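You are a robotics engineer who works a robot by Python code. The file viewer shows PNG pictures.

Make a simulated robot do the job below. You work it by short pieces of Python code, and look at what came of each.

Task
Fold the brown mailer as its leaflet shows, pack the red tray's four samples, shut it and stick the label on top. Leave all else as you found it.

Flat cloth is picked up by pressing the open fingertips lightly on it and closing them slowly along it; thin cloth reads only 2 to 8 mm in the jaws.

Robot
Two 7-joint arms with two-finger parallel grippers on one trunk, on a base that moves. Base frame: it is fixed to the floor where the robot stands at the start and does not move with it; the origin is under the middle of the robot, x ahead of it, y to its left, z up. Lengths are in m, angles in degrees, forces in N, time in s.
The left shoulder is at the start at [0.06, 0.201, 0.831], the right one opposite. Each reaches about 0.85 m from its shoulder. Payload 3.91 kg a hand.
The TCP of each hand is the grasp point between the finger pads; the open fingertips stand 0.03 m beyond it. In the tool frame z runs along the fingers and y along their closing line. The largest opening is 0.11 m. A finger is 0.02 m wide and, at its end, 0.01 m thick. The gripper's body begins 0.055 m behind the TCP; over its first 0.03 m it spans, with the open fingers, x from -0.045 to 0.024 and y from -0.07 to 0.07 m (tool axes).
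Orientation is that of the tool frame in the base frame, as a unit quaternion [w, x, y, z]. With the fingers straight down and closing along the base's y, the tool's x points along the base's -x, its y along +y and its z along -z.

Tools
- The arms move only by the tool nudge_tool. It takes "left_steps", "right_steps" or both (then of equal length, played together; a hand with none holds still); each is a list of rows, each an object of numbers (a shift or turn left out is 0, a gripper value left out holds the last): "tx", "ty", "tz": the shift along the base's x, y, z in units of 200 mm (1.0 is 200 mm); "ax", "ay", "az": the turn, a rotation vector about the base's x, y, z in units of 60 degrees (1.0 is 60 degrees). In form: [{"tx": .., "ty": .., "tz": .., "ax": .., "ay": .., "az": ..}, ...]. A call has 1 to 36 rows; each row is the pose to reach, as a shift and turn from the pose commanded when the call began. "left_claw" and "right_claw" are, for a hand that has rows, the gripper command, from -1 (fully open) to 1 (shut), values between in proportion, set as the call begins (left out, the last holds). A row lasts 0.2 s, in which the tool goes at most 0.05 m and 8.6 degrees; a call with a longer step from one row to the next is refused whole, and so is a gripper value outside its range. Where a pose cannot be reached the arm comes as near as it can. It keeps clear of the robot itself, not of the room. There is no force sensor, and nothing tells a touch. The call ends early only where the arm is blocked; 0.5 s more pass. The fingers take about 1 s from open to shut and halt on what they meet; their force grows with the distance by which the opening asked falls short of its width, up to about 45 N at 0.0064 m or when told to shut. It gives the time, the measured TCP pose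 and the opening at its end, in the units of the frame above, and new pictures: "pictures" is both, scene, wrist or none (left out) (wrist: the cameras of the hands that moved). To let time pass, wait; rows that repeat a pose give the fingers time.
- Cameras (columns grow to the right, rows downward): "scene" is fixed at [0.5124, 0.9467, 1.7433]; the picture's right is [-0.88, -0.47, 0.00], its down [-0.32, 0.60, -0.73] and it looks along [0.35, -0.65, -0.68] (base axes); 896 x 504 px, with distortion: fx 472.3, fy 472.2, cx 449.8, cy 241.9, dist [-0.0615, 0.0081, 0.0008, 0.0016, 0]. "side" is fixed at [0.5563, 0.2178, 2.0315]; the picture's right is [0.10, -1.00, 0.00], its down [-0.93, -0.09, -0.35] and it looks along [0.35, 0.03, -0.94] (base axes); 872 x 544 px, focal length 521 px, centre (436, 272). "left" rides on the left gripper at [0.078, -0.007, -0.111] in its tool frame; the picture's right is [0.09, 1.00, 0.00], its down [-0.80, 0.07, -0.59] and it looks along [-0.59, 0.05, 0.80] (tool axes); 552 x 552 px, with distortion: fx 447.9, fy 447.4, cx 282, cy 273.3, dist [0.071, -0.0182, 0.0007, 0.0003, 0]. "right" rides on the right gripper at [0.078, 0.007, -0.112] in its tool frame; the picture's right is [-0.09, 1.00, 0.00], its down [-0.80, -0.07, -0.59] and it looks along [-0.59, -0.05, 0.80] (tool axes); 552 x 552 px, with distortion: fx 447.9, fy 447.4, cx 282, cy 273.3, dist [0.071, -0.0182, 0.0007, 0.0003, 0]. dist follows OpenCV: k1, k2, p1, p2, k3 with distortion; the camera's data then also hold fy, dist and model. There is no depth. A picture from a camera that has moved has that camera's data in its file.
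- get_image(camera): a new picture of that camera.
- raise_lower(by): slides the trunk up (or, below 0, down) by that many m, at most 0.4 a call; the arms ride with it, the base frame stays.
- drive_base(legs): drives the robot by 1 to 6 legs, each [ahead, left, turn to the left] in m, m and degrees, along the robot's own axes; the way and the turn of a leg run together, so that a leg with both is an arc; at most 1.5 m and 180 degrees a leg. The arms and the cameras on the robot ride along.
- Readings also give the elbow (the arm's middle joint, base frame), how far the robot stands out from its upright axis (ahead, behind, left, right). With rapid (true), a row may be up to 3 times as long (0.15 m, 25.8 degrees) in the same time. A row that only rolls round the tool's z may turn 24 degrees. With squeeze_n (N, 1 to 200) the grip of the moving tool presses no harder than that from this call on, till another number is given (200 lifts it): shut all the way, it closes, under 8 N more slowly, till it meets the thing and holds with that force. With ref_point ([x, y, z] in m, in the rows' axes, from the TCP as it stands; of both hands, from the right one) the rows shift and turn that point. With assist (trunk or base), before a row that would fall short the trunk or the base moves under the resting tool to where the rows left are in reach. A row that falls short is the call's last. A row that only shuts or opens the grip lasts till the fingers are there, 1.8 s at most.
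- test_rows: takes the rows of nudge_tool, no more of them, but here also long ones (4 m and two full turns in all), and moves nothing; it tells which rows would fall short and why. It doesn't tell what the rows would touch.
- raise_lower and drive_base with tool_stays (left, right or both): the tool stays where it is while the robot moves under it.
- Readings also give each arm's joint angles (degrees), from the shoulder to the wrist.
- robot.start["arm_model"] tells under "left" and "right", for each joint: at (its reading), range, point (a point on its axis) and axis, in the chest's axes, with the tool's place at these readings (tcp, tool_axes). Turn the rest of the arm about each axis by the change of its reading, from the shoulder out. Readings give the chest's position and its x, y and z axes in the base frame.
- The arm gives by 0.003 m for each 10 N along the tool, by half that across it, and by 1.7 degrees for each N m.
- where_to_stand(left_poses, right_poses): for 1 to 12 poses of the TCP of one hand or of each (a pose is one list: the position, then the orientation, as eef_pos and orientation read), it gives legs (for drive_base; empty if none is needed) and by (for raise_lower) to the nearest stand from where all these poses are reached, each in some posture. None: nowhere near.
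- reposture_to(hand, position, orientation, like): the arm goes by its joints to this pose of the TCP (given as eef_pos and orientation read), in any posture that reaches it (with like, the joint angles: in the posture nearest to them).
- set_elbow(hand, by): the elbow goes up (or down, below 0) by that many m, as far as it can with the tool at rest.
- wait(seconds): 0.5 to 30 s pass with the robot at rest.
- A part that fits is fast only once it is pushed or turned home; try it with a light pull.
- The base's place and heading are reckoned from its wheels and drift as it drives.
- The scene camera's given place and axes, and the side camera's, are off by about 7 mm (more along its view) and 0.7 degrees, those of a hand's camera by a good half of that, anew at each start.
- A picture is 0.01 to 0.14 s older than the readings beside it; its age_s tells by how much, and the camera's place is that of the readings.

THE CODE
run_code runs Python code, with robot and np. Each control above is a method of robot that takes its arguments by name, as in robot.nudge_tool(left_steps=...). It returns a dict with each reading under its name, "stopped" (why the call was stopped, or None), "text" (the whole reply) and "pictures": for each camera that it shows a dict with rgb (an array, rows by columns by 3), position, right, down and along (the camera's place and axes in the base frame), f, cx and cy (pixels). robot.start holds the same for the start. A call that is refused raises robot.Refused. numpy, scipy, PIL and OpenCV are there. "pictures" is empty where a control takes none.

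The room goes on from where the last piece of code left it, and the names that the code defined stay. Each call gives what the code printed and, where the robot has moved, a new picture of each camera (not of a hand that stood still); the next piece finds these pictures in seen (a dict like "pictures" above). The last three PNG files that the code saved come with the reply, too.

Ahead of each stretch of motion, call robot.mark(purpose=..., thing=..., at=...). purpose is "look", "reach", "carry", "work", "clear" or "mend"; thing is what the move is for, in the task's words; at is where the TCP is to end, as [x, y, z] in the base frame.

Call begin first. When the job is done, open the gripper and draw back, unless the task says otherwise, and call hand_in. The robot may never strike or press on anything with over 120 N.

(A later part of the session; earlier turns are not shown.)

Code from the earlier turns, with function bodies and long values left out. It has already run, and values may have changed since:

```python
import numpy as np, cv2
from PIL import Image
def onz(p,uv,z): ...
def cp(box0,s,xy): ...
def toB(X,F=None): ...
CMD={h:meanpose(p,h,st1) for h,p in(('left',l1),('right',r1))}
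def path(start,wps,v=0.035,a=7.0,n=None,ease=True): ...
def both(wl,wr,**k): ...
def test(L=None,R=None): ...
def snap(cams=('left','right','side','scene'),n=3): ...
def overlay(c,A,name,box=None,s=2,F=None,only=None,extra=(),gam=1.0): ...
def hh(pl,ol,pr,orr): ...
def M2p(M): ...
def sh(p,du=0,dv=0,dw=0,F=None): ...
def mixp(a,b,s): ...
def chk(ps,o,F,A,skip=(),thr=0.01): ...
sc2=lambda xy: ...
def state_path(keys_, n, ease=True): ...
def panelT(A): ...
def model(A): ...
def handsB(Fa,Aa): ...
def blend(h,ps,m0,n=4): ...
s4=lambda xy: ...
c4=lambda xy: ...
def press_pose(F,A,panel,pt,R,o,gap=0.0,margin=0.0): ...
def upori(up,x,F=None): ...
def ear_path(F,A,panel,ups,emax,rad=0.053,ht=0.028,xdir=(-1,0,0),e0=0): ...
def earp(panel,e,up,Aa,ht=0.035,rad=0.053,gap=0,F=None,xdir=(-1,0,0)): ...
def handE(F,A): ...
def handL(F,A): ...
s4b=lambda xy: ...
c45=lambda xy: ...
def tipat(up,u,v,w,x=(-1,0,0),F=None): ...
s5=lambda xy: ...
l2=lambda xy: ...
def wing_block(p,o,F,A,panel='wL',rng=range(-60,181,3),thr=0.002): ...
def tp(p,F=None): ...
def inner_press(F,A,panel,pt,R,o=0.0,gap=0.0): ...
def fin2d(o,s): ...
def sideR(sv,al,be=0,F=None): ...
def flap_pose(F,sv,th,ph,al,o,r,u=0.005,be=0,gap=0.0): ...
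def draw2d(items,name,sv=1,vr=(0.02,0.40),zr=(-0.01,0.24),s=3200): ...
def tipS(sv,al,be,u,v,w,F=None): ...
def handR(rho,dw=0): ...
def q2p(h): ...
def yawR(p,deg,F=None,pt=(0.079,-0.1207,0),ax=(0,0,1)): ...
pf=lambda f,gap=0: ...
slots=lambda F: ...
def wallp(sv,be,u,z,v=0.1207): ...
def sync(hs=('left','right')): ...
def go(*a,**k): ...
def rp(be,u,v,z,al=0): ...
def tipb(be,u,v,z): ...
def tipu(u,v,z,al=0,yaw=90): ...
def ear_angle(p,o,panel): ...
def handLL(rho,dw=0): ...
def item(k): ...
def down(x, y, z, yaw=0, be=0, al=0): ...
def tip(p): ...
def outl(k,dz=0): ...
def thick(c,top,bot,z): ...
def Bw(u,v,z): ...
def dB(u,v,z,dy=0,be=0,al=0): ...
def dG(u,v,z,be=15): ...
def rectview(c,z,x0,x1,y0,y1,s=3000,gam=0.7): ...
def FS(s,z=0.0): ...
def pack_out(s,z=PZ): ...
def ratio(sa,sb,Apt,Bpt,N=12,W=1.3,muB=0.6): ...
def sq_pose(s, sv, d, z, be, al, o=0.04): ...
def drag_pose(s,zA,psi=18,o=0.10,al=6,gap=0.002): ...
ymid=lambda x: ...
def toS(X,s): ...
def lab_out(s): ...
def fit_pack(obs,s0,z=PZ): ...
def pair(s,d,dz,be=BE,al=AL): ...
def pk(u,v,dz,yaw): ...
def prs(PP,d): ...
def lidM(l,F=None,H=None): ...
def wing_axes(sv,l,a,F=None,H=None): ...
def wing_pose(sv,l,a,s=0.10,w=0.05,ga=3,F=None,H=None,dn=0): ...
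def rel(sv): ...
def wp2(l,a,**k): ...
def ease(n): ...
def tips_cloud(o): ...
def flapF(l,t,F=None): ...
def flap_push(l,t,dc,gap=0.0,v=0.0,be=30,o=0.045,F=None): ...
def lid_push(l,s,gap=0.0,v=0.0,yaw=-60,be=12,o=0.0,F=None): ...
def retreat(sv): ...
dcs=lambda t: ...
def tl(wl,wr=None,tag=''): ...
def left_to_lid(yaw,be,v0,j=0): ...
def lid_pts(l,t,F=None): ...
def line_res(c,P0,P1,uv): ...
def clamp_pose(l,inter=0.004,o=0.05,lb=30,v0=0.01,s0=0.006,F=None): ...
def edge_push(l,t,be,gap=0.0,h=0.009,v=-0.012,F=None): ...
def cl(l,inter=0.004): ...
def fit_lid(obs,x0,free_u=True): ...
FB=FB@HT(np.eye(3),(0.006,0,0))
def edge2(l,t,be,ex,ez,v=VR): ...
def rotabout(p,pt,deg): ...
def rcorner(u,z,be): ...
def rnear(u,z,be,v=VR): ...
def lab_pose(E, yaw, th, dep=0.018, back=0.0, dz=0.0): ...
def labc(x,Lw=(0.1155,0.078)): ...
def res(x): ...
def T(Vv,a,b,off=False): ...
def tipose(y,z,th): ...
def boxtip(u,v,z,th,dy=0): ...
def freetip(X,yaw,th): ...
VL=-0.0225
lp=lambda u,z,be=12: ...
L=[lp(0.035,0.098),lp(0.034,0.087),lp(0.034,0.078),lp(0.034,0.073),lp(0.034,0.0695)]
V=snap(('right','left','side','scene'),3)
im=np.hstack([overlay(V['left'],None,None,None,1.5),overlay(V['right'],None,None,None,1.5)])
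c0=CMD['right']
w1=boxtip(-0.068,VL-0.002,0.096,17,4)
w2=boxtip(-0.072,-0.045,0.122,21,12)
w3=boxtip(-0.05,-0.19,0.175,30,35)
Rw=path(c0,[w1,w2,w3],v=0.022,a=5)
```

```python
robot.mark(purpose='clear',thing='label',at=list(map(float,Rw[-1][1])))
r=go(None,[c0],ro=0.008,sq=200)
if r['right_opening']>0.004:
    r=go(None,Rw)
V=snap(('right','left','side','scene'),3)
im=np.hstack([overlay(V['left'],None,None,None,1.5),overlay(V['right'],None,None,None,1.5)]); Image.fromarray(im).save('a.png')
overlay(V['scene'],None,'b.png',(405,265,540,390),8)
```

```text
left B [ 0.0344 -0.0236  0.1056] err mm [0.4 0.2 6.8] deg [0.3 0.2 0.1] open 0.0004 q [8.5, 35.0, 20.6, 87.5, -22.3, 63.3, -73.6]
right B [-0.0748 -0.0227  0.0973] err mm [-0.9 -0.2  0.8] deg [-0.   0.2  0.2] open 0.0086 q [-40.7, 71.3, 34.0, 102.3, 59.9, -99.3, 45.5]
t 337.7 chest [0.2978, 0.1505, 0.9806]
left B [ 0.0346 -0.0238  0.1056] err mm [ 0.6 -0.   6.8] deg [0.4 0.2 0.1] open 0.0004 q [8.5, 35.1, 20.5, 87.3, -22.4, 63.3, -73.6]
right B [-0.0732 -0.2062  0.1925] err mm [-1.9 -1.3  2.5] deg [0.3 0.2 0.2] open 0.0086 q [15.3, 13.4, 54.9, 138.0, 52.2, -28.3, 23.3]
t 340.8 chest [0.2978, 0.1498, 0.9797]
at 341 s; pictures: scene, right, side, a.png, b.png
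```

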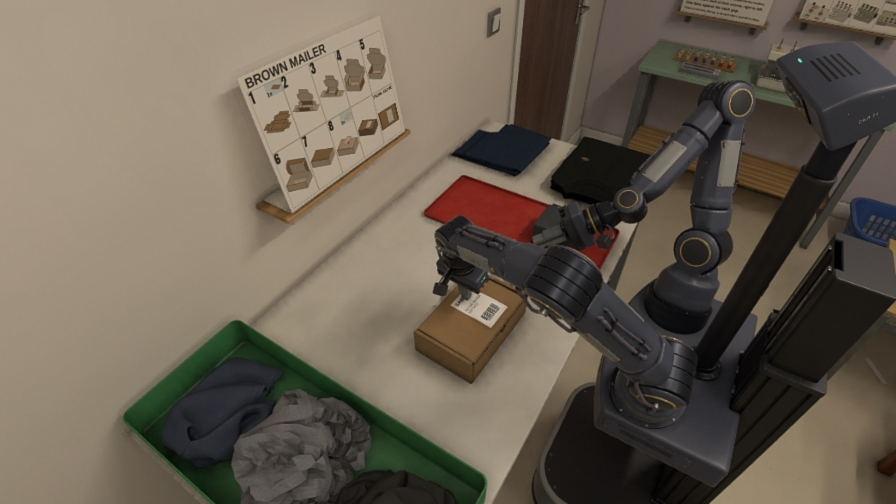

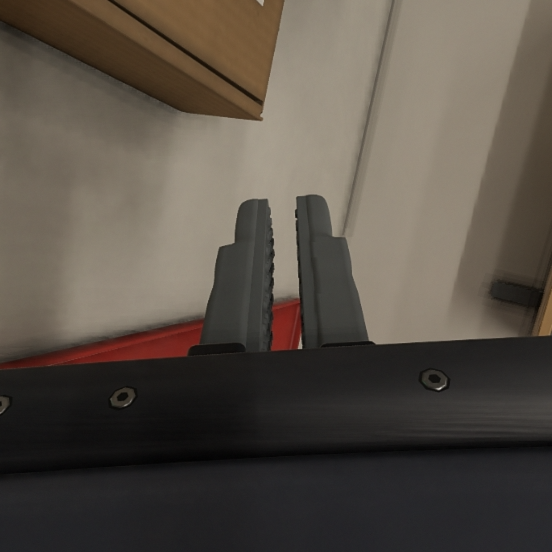

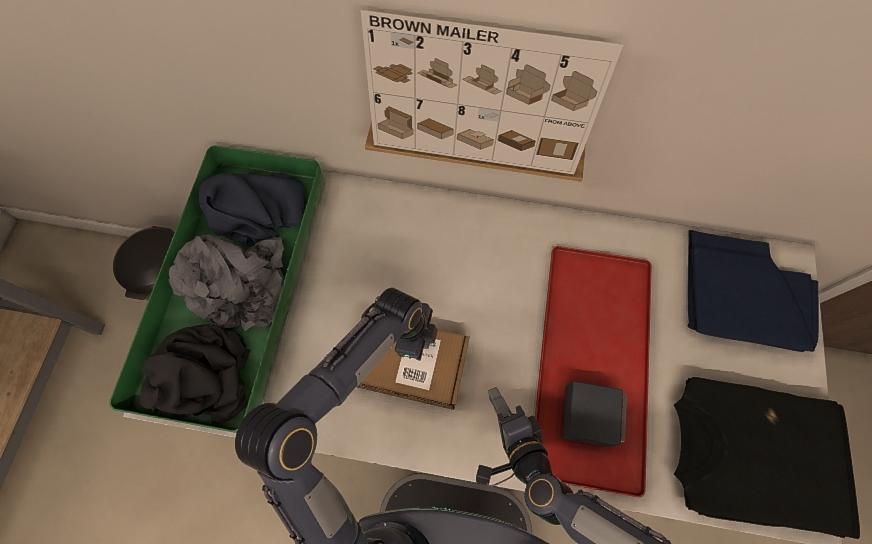

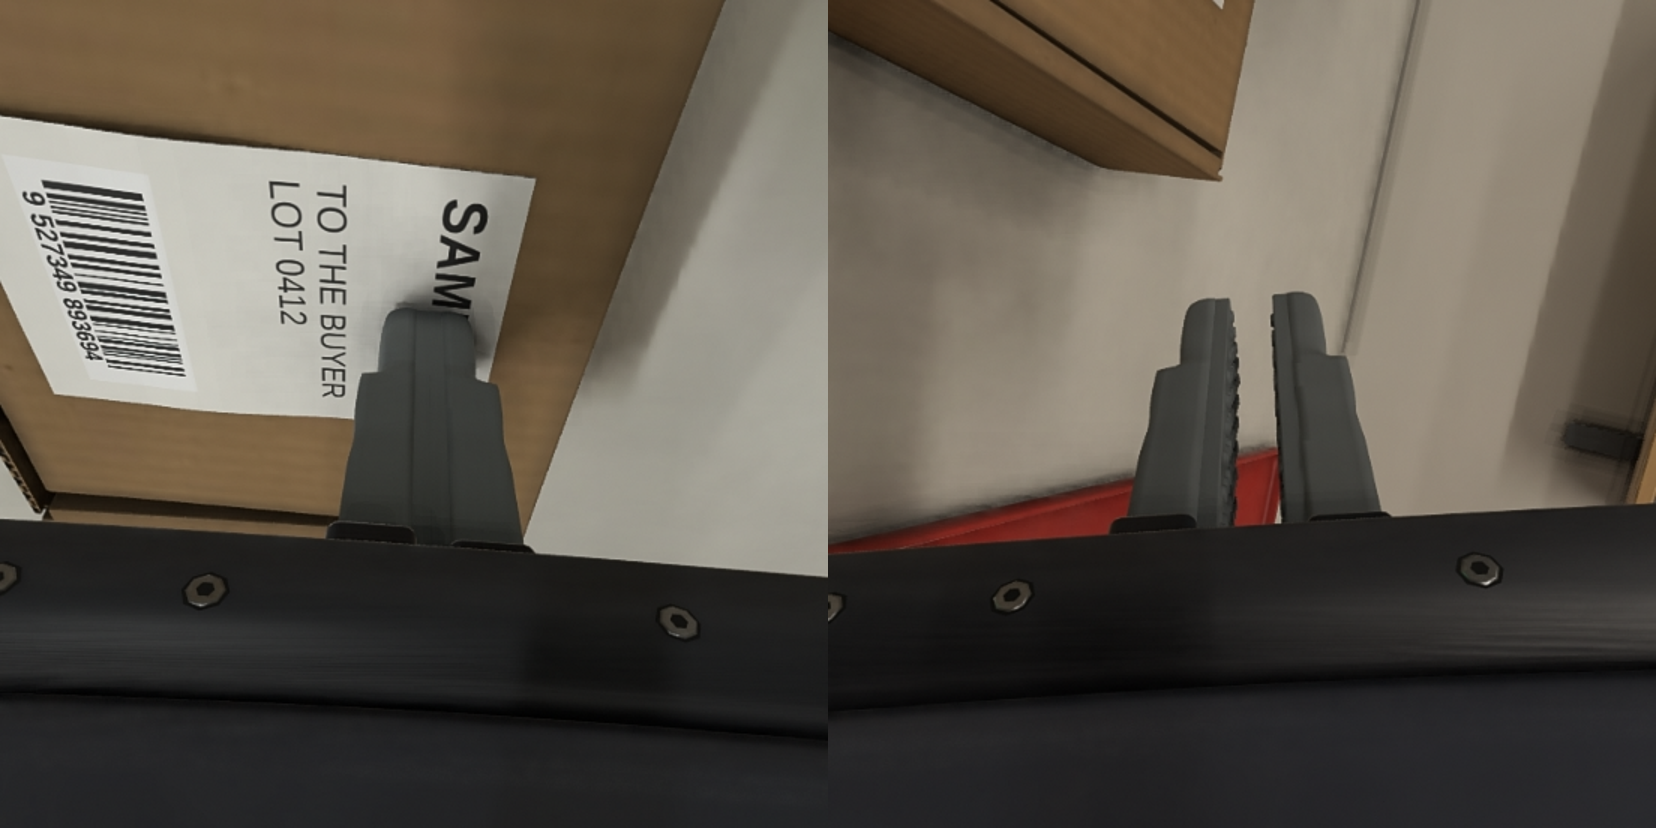

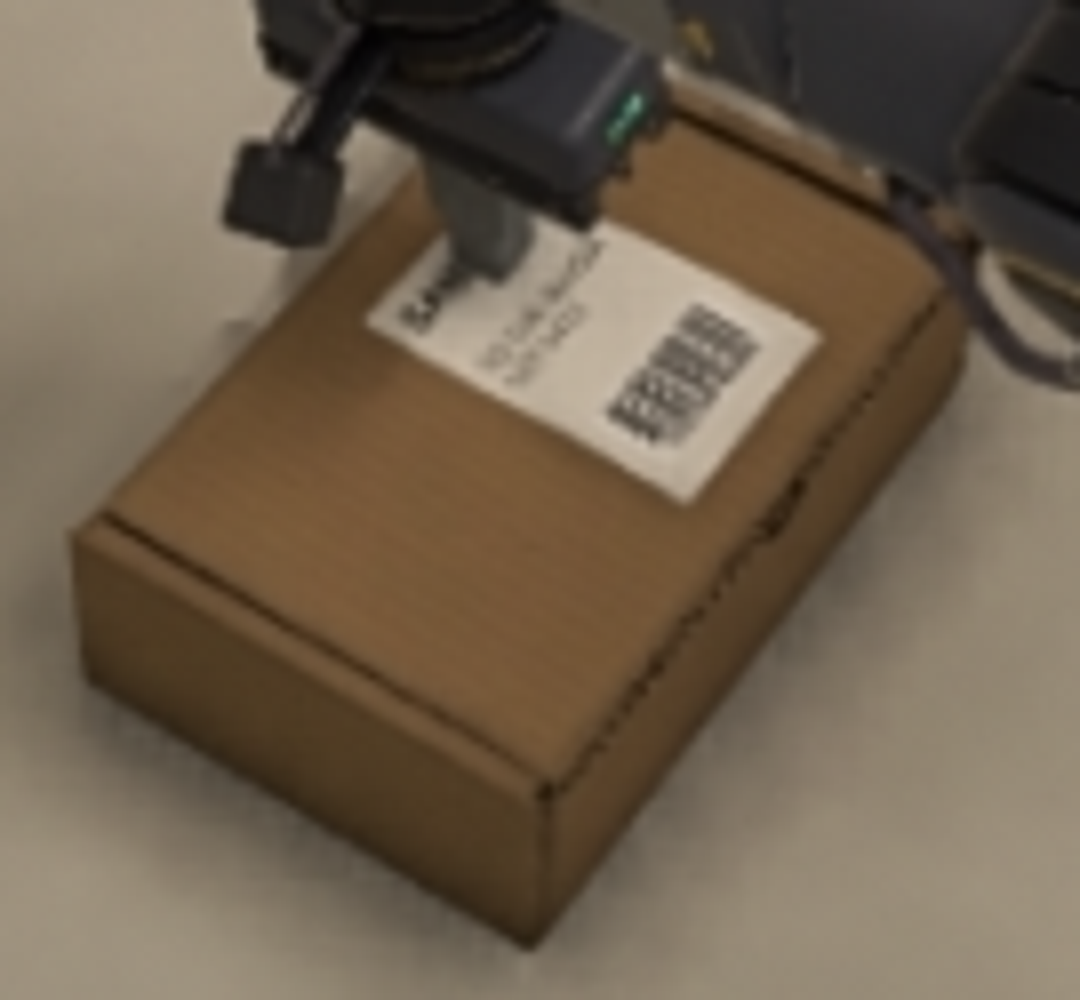

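```python
def dab(u0,u1,z):
    return [lp(u0,0.077),lp(u0+0.2*(u1-u0),0.085),lp(u0+0.6*(u1-u0),0.088),lp(u0+0.95*(u1-u0),0.083),lp(u1,0.075),lp(u1,z)]
L=dab(0.034,-0.005,0.0688)
robot.mark(purpose='work',thing='label: press it on',at=list(map(float,L[-1][1])))
r=go(L,None); print(toB(tip(q2p('left'))).round(4))
V1=snap(('left',),1)
L=dab(-0.005,-0.043,0.0682); test(L)
robot.mark(purpose='work',thing='label: press it on',at=list(map(float,L[-1][1])))
r=go(L,None); print(toB(tip(q2p('left'))).round(4))
V=snap(('left','side','scene'),3)
im=np.hstack([overlay(V1['left'],None,None,None,1.5),overlay(V['left'],None,None,None,1.5)]); Image.fromarray(im).save('a.png')
overlay(V['scene'],None,'b.png',(405,265,540,390),8)
```

```text
left B [-0.0052 -0.0244  0.1039] err mm [-0.2 -0.6  5.8] deg [ 0.2 -0.   0.1] open 0.0004 q [10.0, 29.5, 21.1, 96.7, -21.5, 59.2, -73.0]
right B [-0.0726 -0.2065  0.1927] err mm [-1.4 -1.6  2.7] deg [0.4 0.  0.1] open 0.0086 q [15.3, 13.4, 54.9, 138.0, 52.2, -28.5, 23.3]
t 342.3 chest [0.2979, 0.1497, 0.9799]
[-0.0052 -0.0305  0.0745]
6 rows: every row is in reach
left B [-0.0422 -0.0242  0.103 ] err mm [ 0.8 -0.4  5.5] deg [ 0.2 -0.   0.1] open 0.0004 q [11.3, 24.2, 21.5, 105.0, -20.4, 55.9, -72.7]
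right B [-0.0724 -0.2064  0.1904] err mm [-1.1 -1.5  0.4] deg [0.3 0.2 0.1] open 0.0086 q [15.3, 13.5, 54.9, 138.0, 52.2, -28.5, 23.3]
t 343.9 chest [0.298, 0.1498, 0.9799]
[-0.0421 -0.0303  0.0736]
at 344 s; pictures: scene, left, side, a.png, b.png
```

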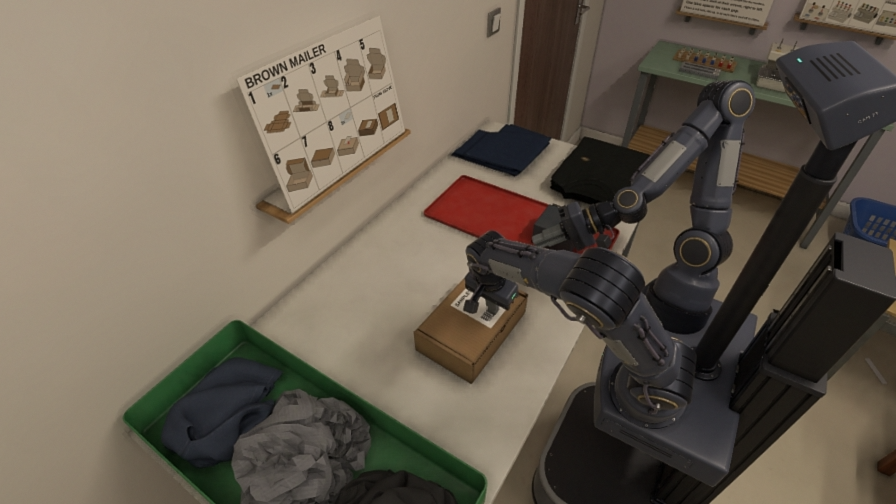

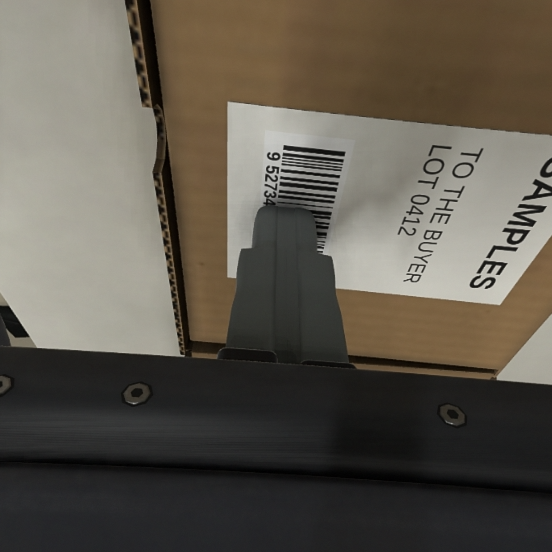

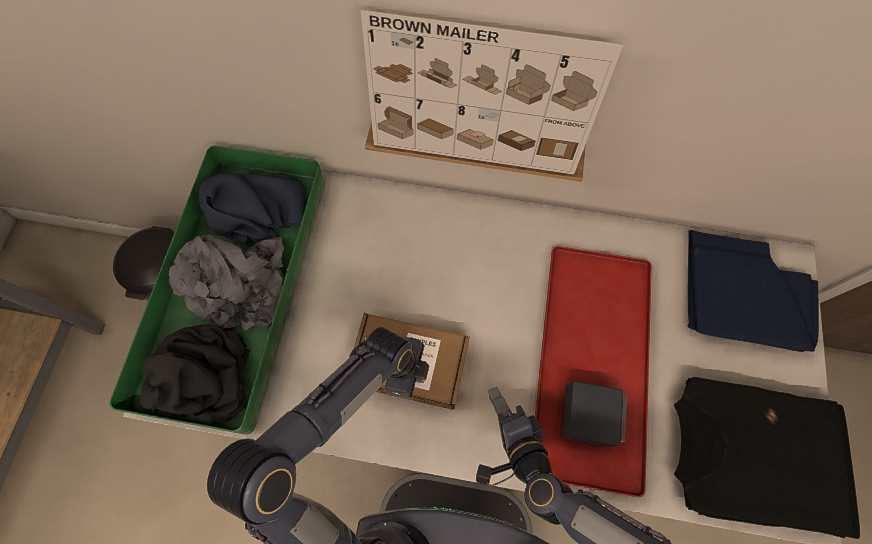

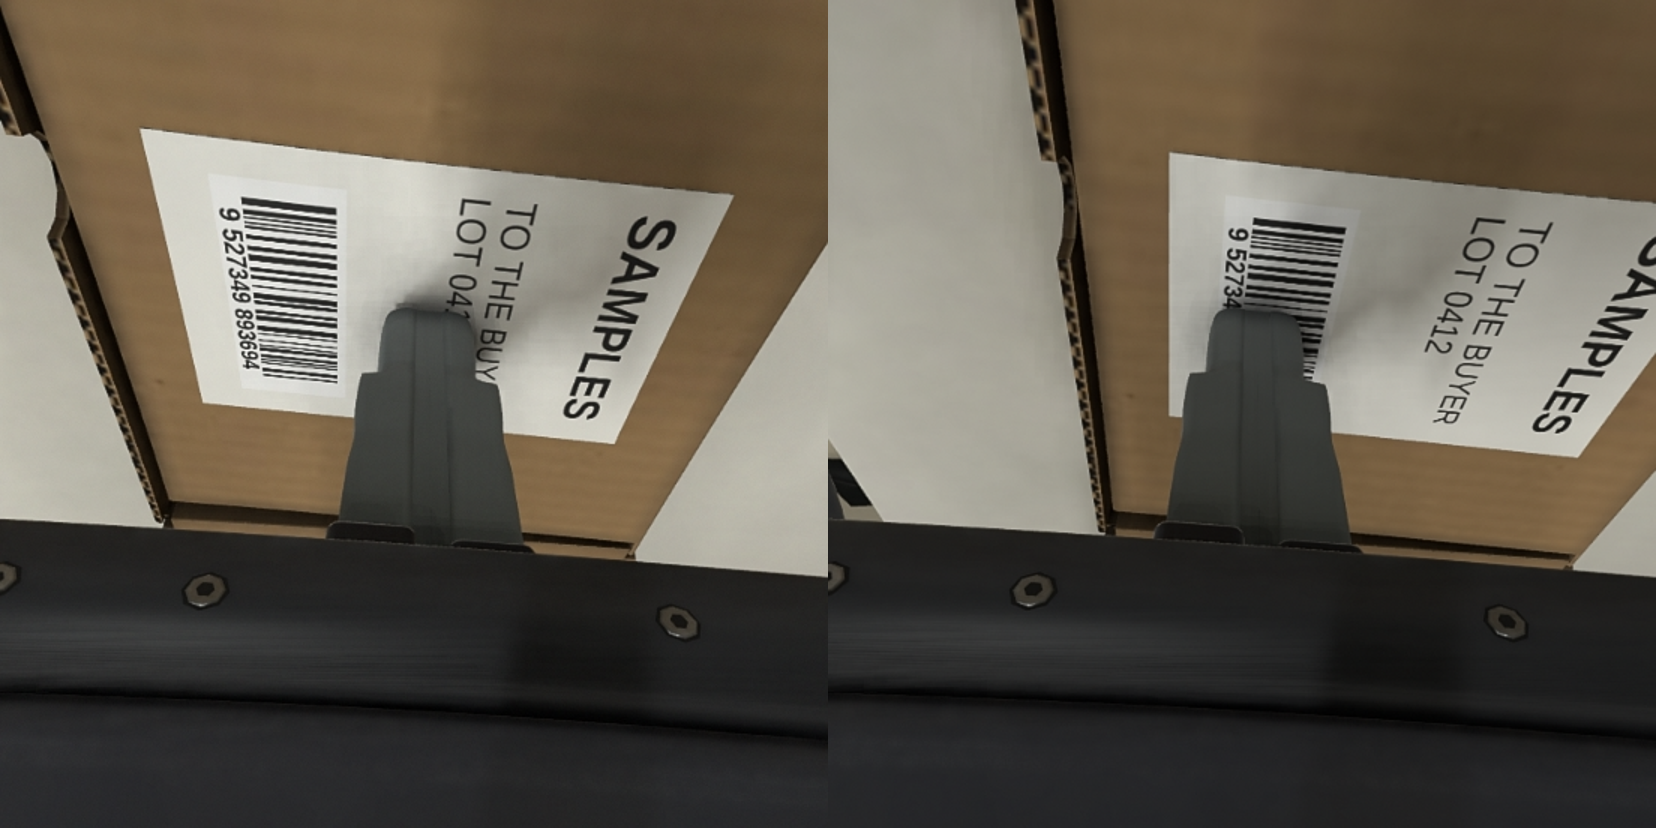

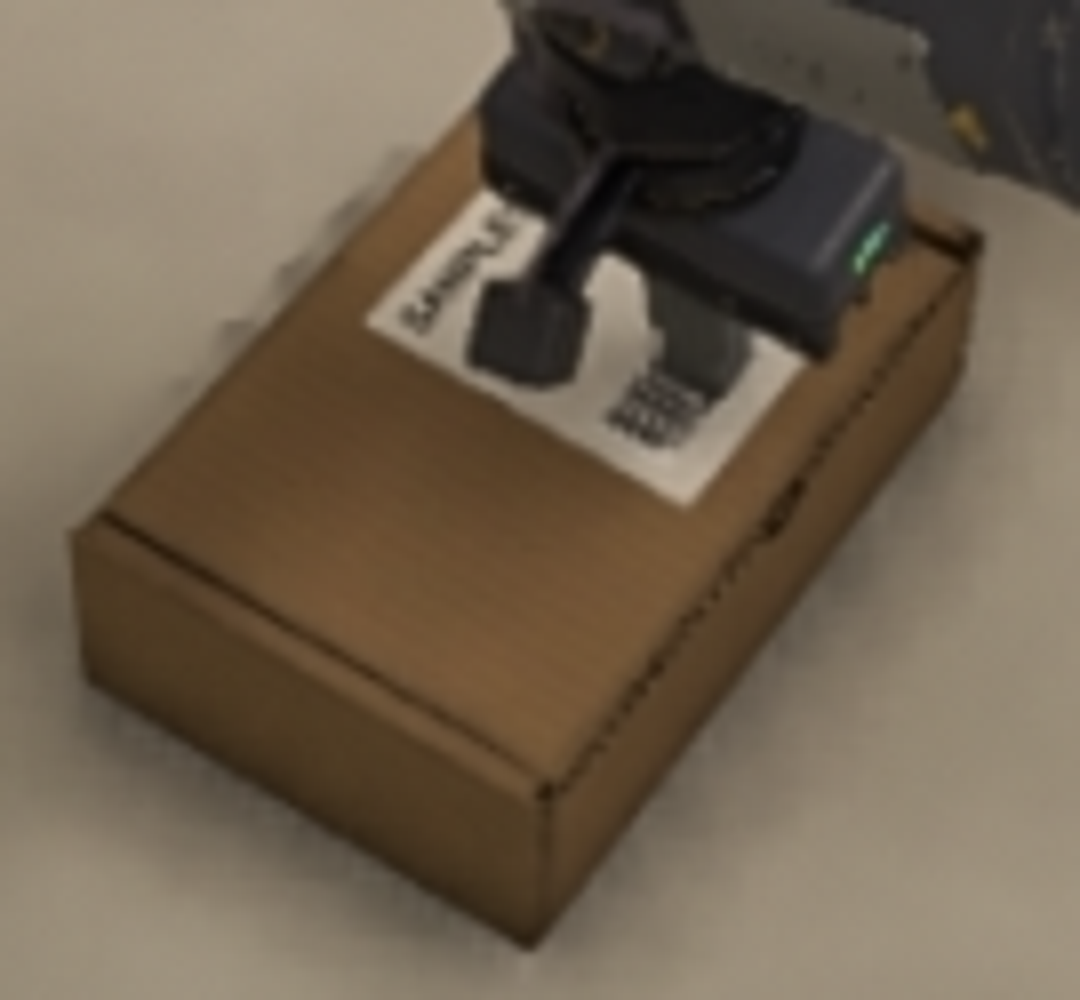

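```python
L=path(CMD['left'],[lp(-0.043,0.095),dB(-0.03,0.0,0.16,-90,12)],v=0.025); test(L)
robot.mark(purpose='clear',thing='label',at=list(map(float,L[-1][1])))
r=go(L,None)
V=snap(('left','side','scene'),4)
overlay(V['left'],None,'a.png',(0,0,552,400),2.4,gam=0.8)
overlay(V['scene'],None,'b.png',(405,265,540,390),8)
```

```text
6 rows: every row is in reach
left B [-0.0305  0.0049  0.1926] err mm [-0.5 -1.3  3.3] deg [0.2 0.3 0.1] open 0.0004 q [12.3, 18.3, 23.1, 93.4, -15.8, 72.6, -78.3]
right B [-0.072  -0.2063  0.1901] err mm [-0.7 -1.4  0.1] deg [0.3 0.2 0.1] open 0.0086 q [15.3, 13.4, 54.9, 138.0, 52.3, -28.4, 23.3]
t 345.4 chest [0.297, 0.1504, 0.9805]
at 345 s; pictures: scene, left, side, a.png, b.png
```

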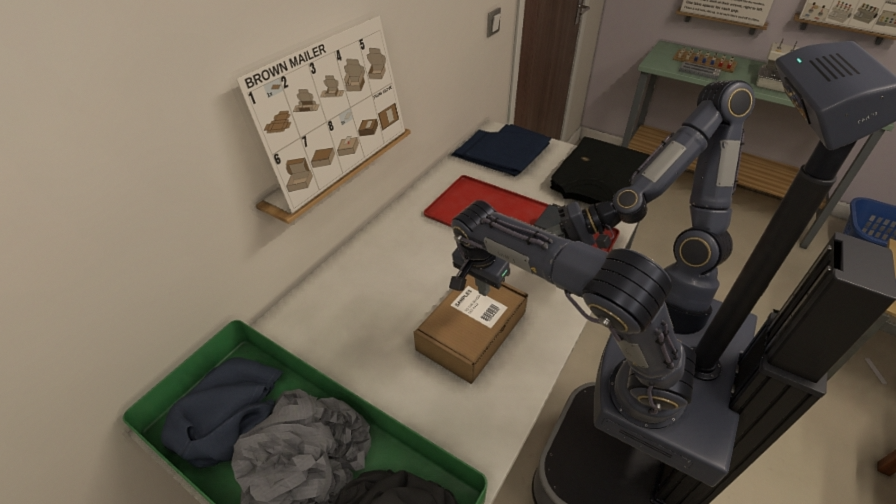

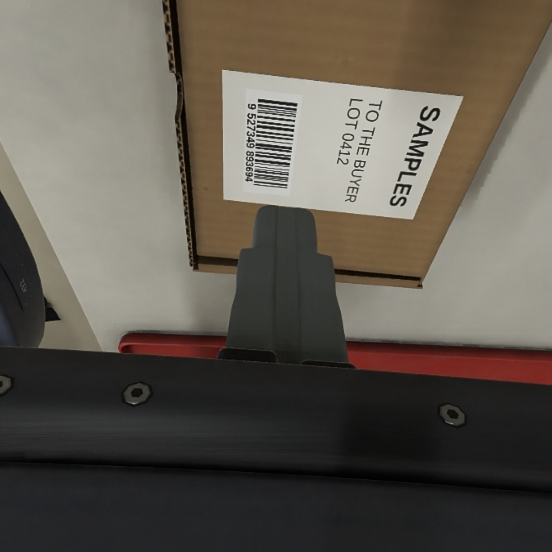

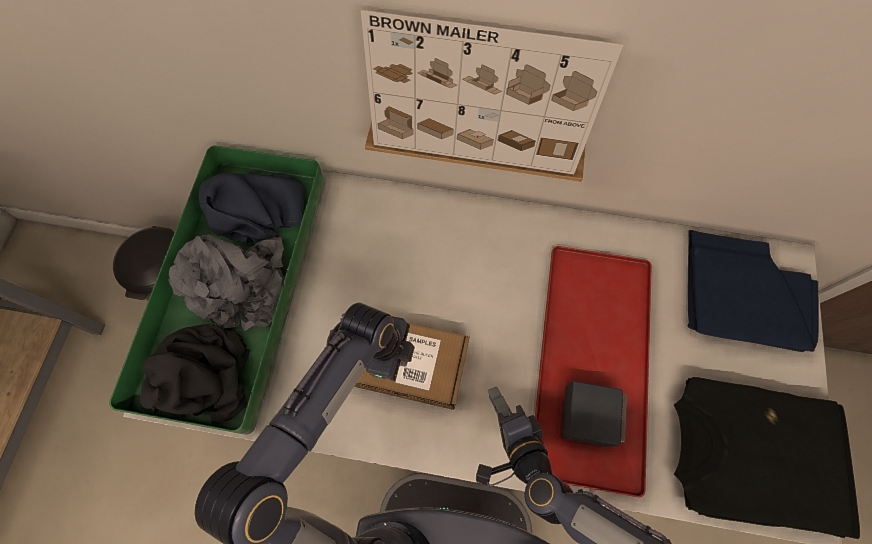

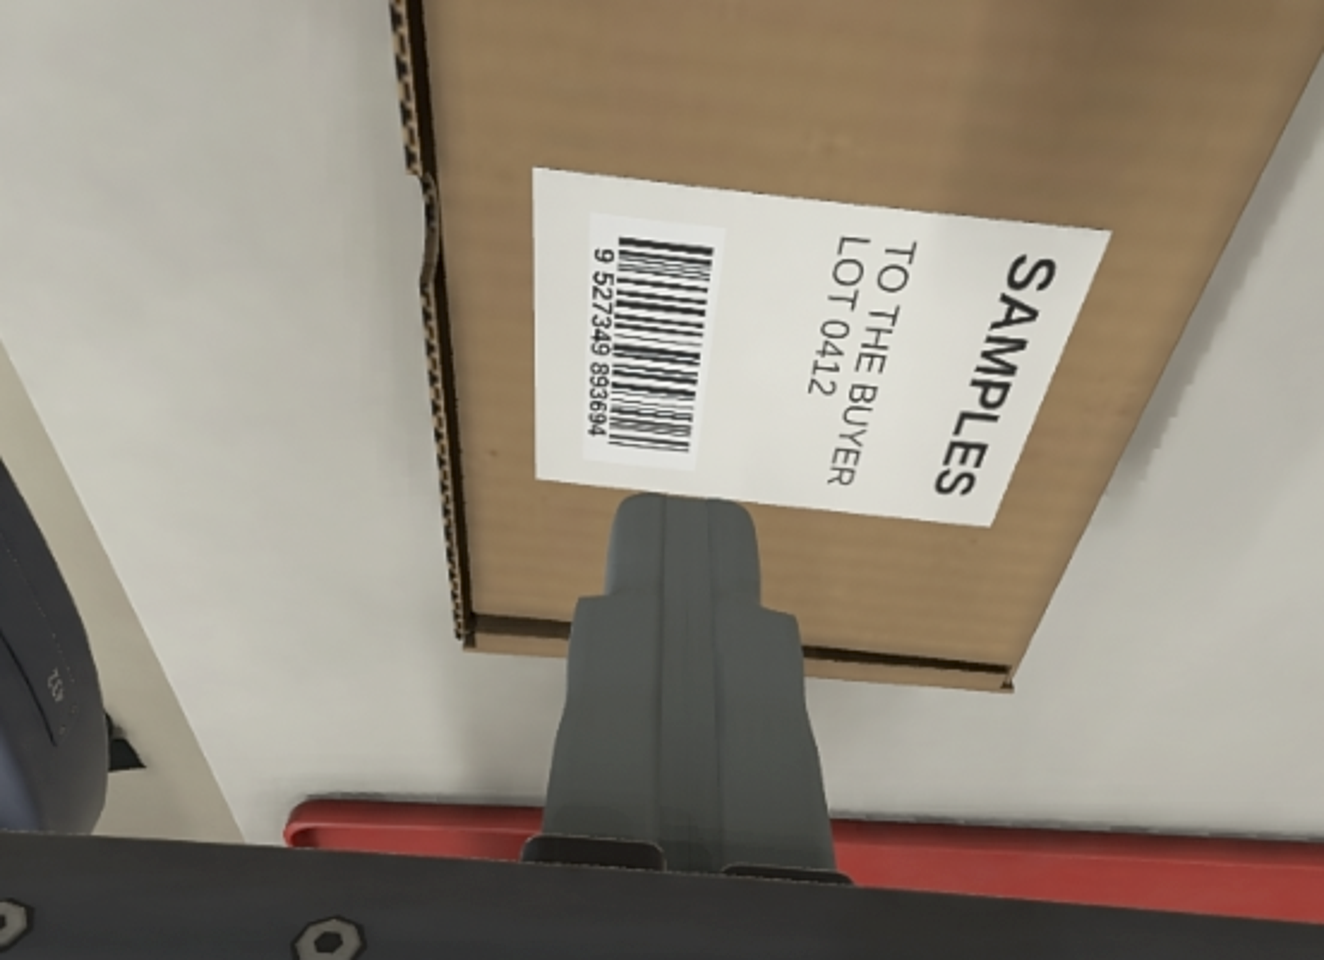

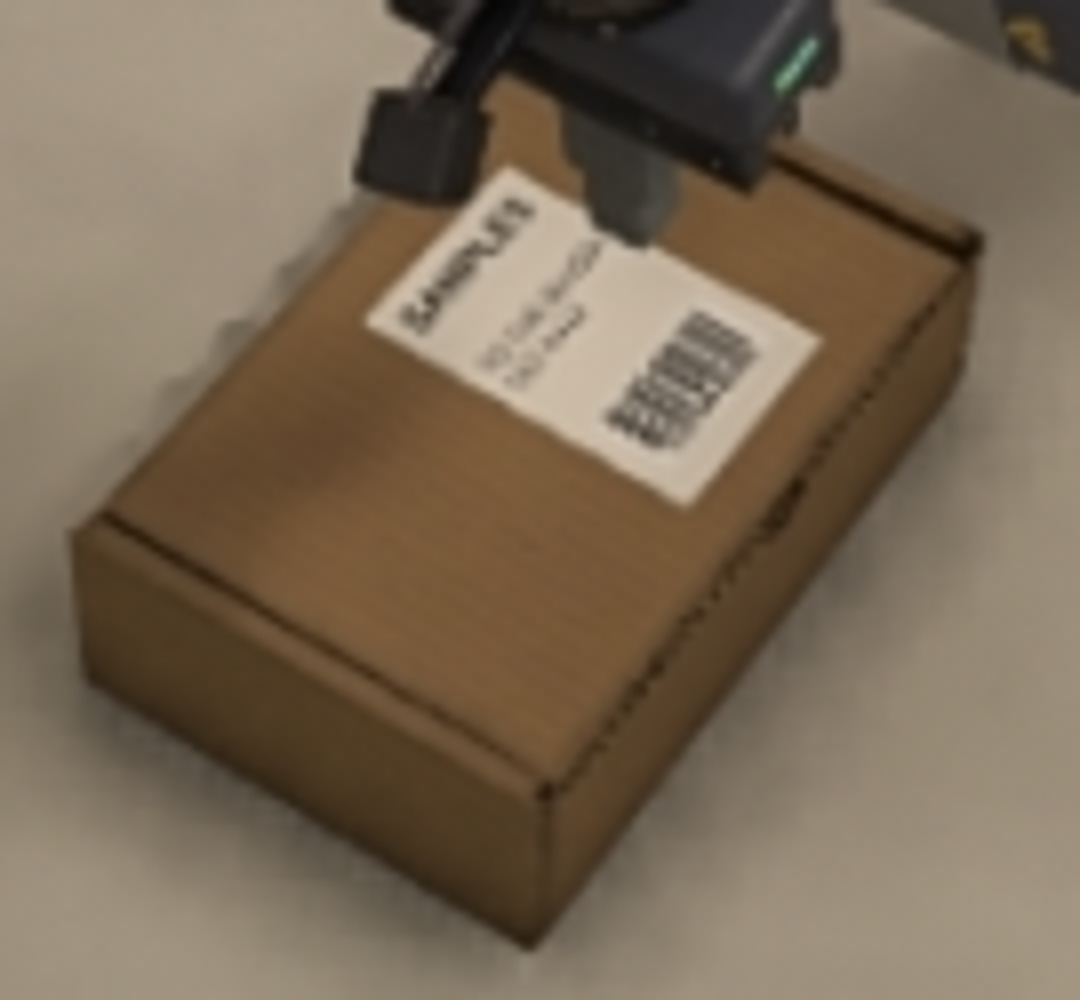

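```python
L,R=both([dB(-0.045,0.15,0.225,-90,12)],[boxtip(-0.04,-0.25,0.23,34,42)],v=0.03,a=5); test(L,R)
chk(L,0.09,FB,None,thr=0.03); chk(R,0.09,FB,None,thr=0.03)
robot.mark(purpose='clear',thing='mailer',at=list(map(float,L[-1][1])))
r=go(L,R,lo=0.09,ro=0.09)
V=snap(('left','right','side','scene'),6)
S0=robot.start['pictures']
Image.fromarray(np.vstack([S0['side']['rgb'],V['side']['rgb']])).resize((1308,1632),Image.BICUBIC).save('a.png')
overlay(V['side'],None,'b.png',(335,305,480,420),8,gam=0.8)
for nm,xy in dict(nl=(533,167),fl=(1112,231),fr=(991,527),nr=(537,479)).items(): pass
d=np.abs(S0['side']['rgb'].astype(int)-V['side']['rgb'].astype(int)).max(2); Image.fromarray(np.clip(d*4,0,255).astype(np.uint8)).resize((1308,816)).save('c.png')
```

```text
8 rows: every row is in reach
left B [-0.0461  0.1555  0.2598] err mm [-1.1 -0.7  5.5] deg [-0.1  0.2  0. ] open 0.0896 q [25.2, 14.2, 18.0, 76.5, -12.5, 89.8, -101.1]
right B [-0.0601 -0.2672  0.2455] err mm [-1.6 -0.6 -1.3] deg [-0.1  0.3  0. ] open 0.0898 q [50.1, -15.8, 61.6, 129.5, 61.3, 22.3, 9.1]
t 347.5 chest [0.2966, 0.1508, 0.9807]
at 348 s; pictures: scene, right, left, side, a.png, b.png, c.png
```

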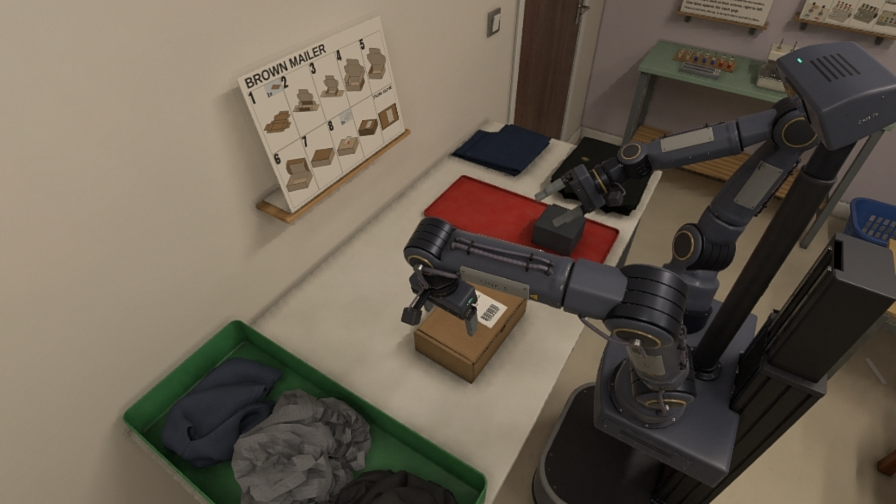

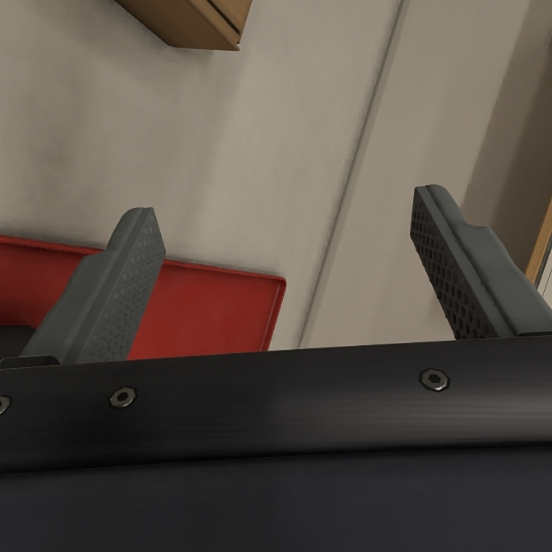

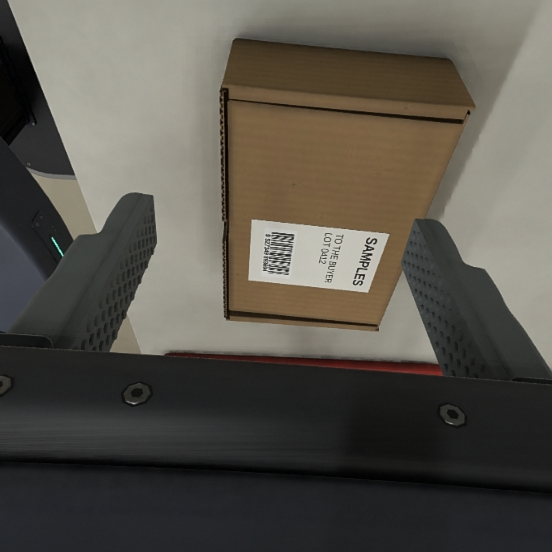

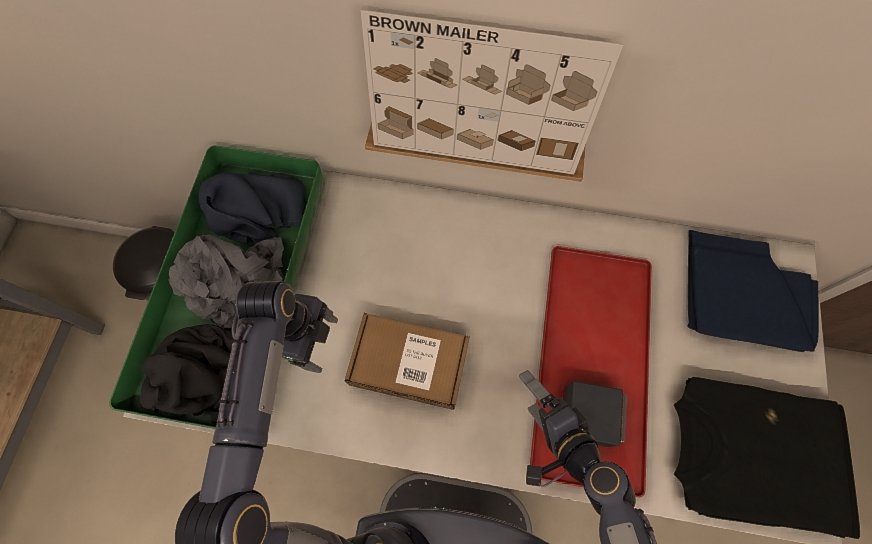

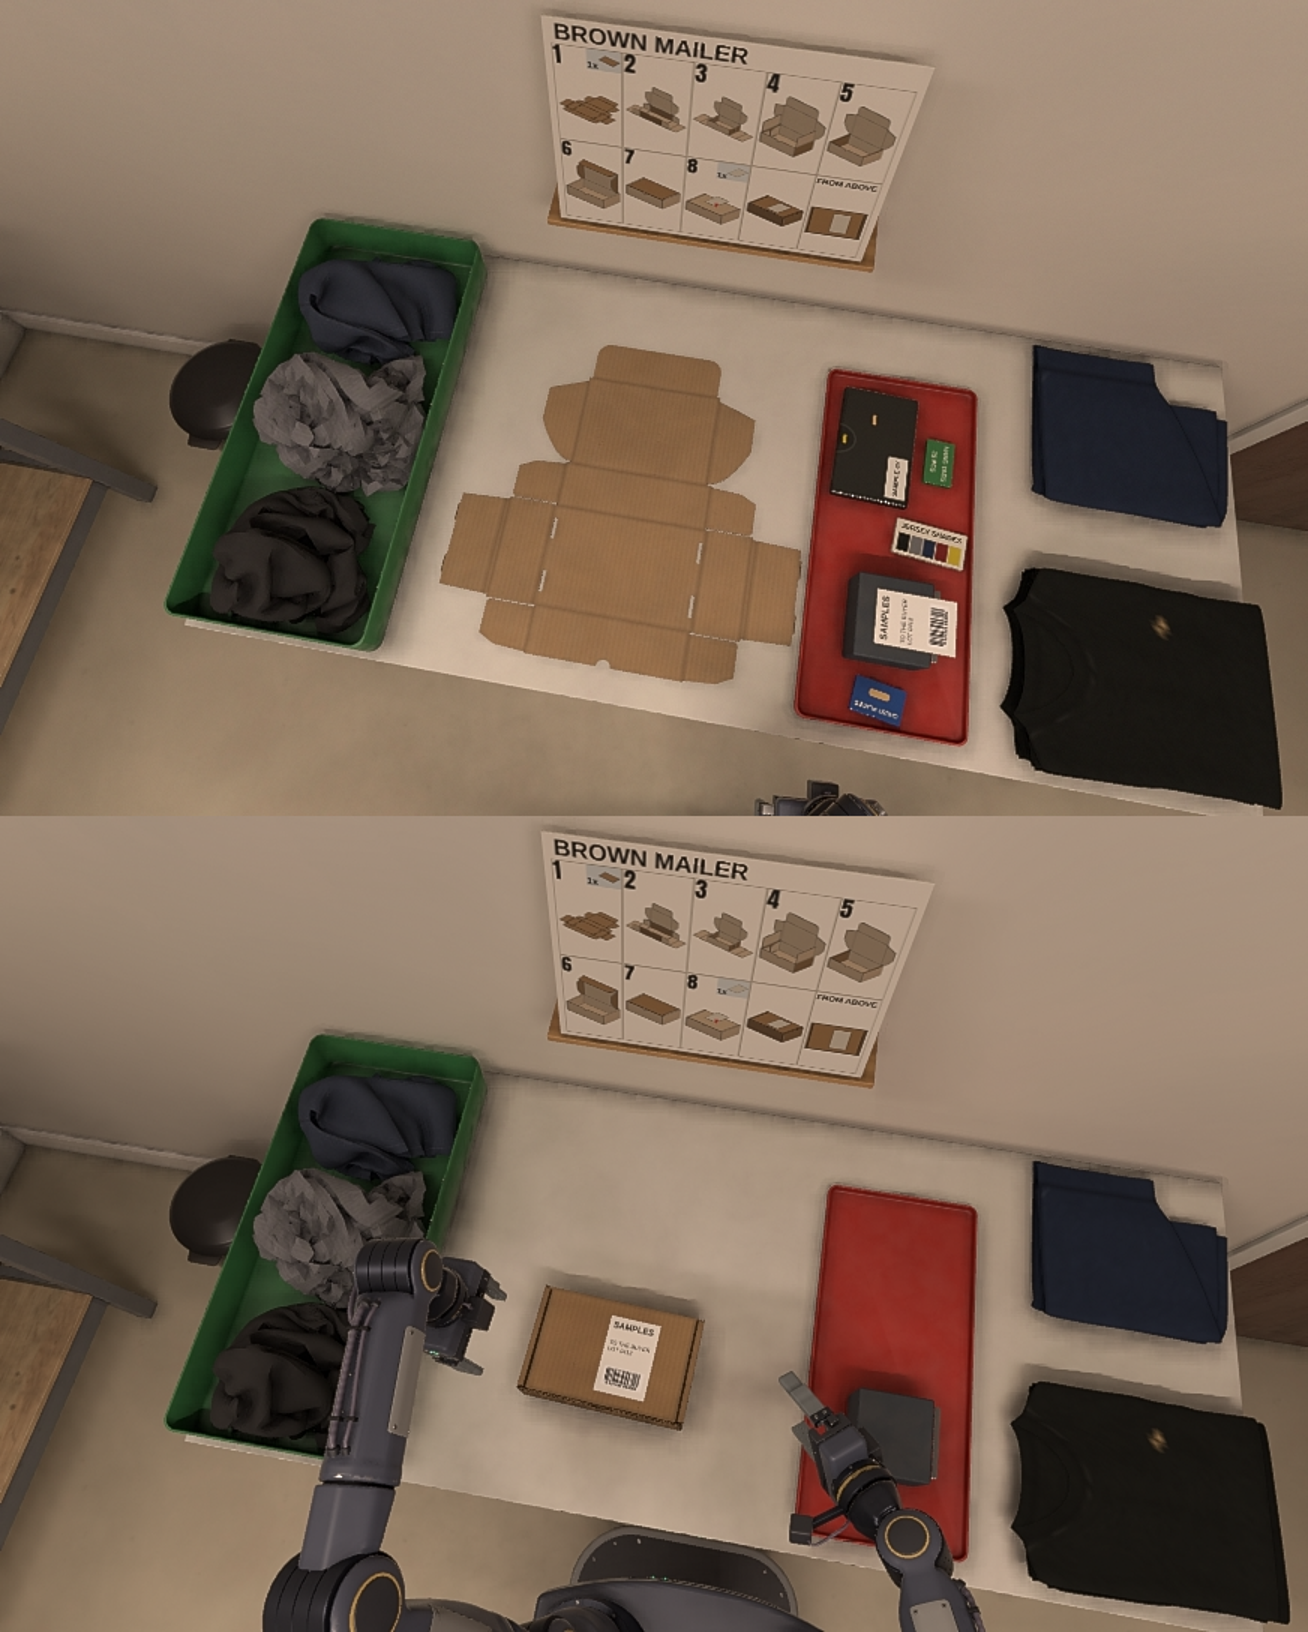

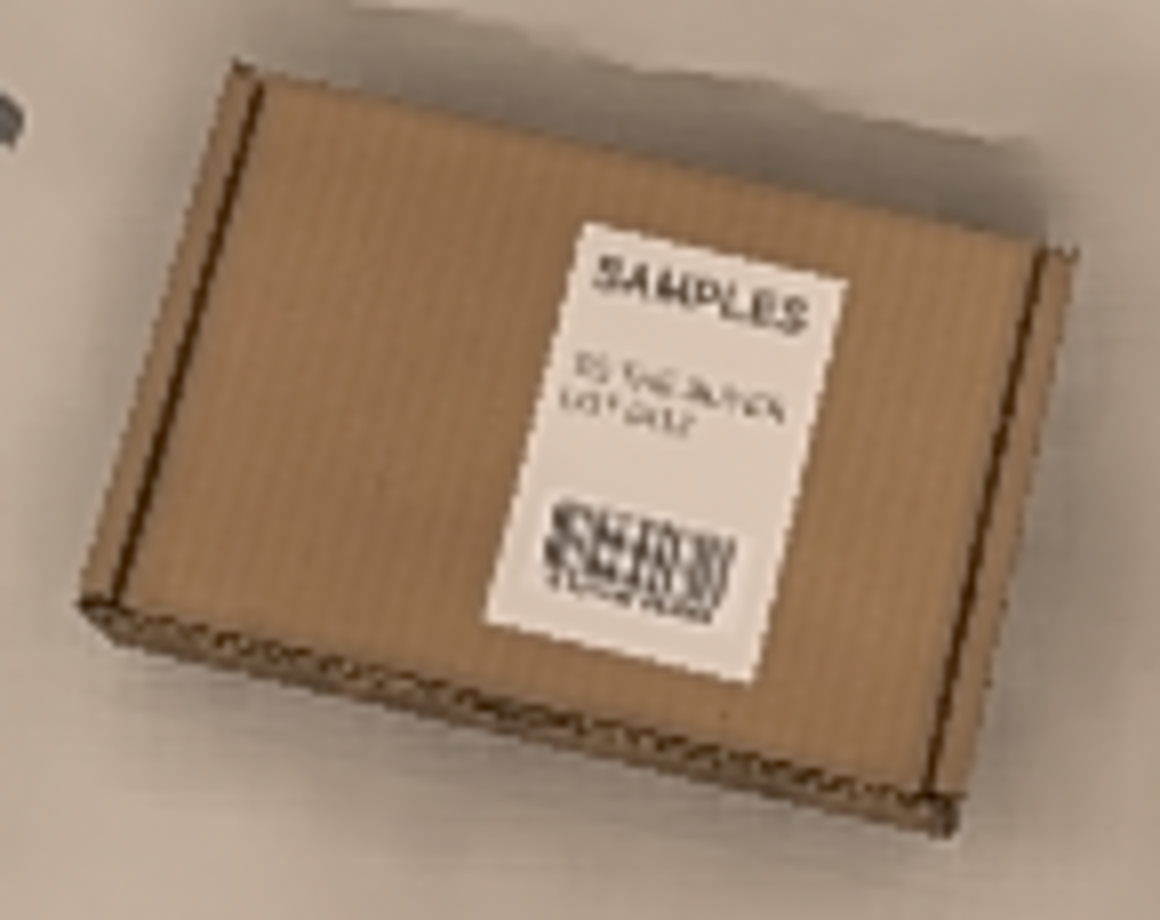

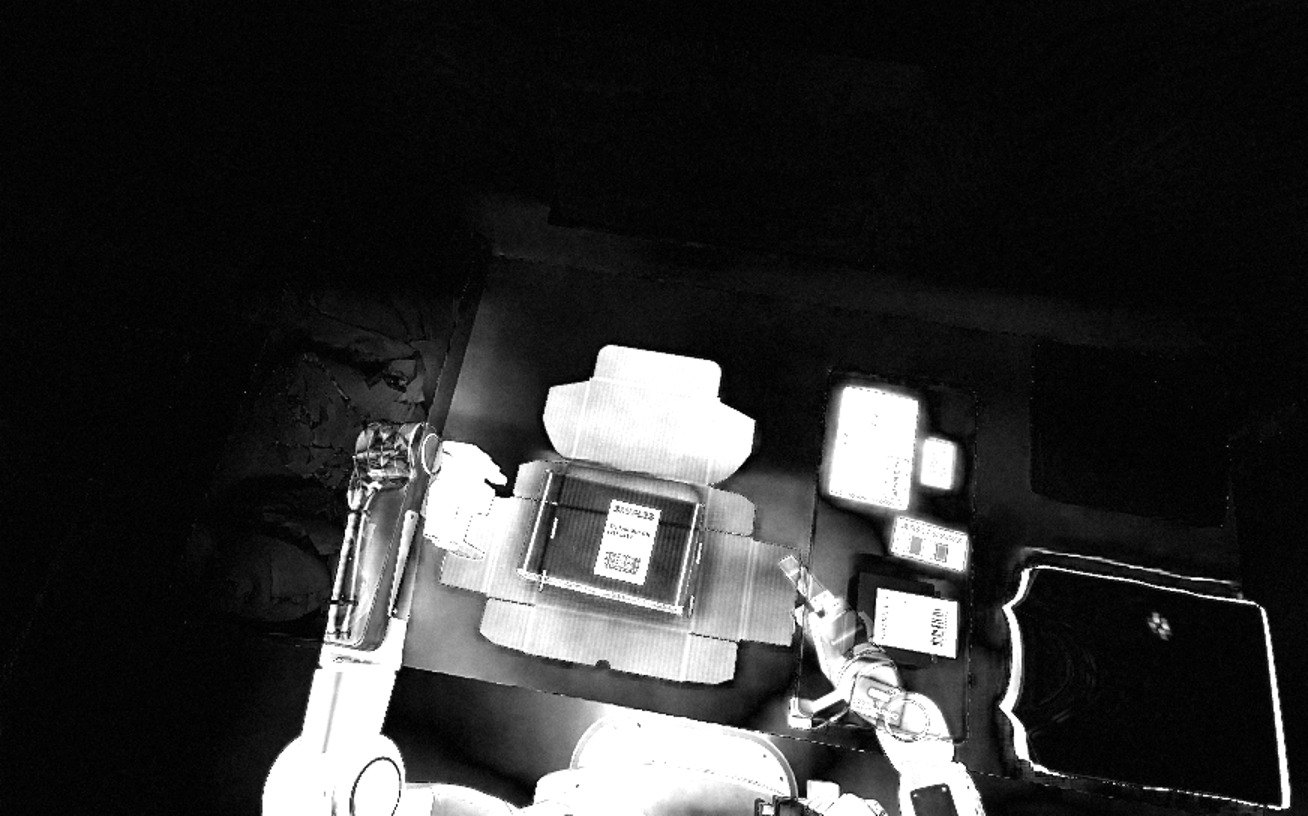

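```python
V0=V
last=robot.wait(seconds=6)
V=snap(('left','side'),6)
a=overlay(V0['left'],None,None,(190,20,500,350),2.6,gam=0.8); b=overlay(V['left'],None,None,(190,20,500,350),2.6,gam=0.8)
Image.fromarray(np.hstack([a,b])).save('a.png')
d=np.abs(V0['side']['rgb'].astype(int)-V['side']['rgb'].astype(int)).max(2)[305:420,340:480]; print('max change on the box',d.max())
for nm,xy in dict(fl=(585,222),fr=(848,281),nr=(751,684),nl=(485,621)).items(): print(nm,toB(onz(V['side'],cp((335,305),8,xy),0.801+0.073)).round(4))
print('pile shift',(onz(V['side'],(674.3,474.0),0.81)-onz(V['side'],(667.5,471.2),0.81)).round(3))
```

```text
max change on the box 10
fl [0.052 0.015 0.073]
fr [ 0.0526 -0.0617  0.073 ]
nr [-0.0628 -0.0614  0.073 ]
nl [-0.0631  0.0138  0.073 ]
pile shift [-0.004 -0.014  0.   ]
at 354 s; pictures: scene, side, a.png
```

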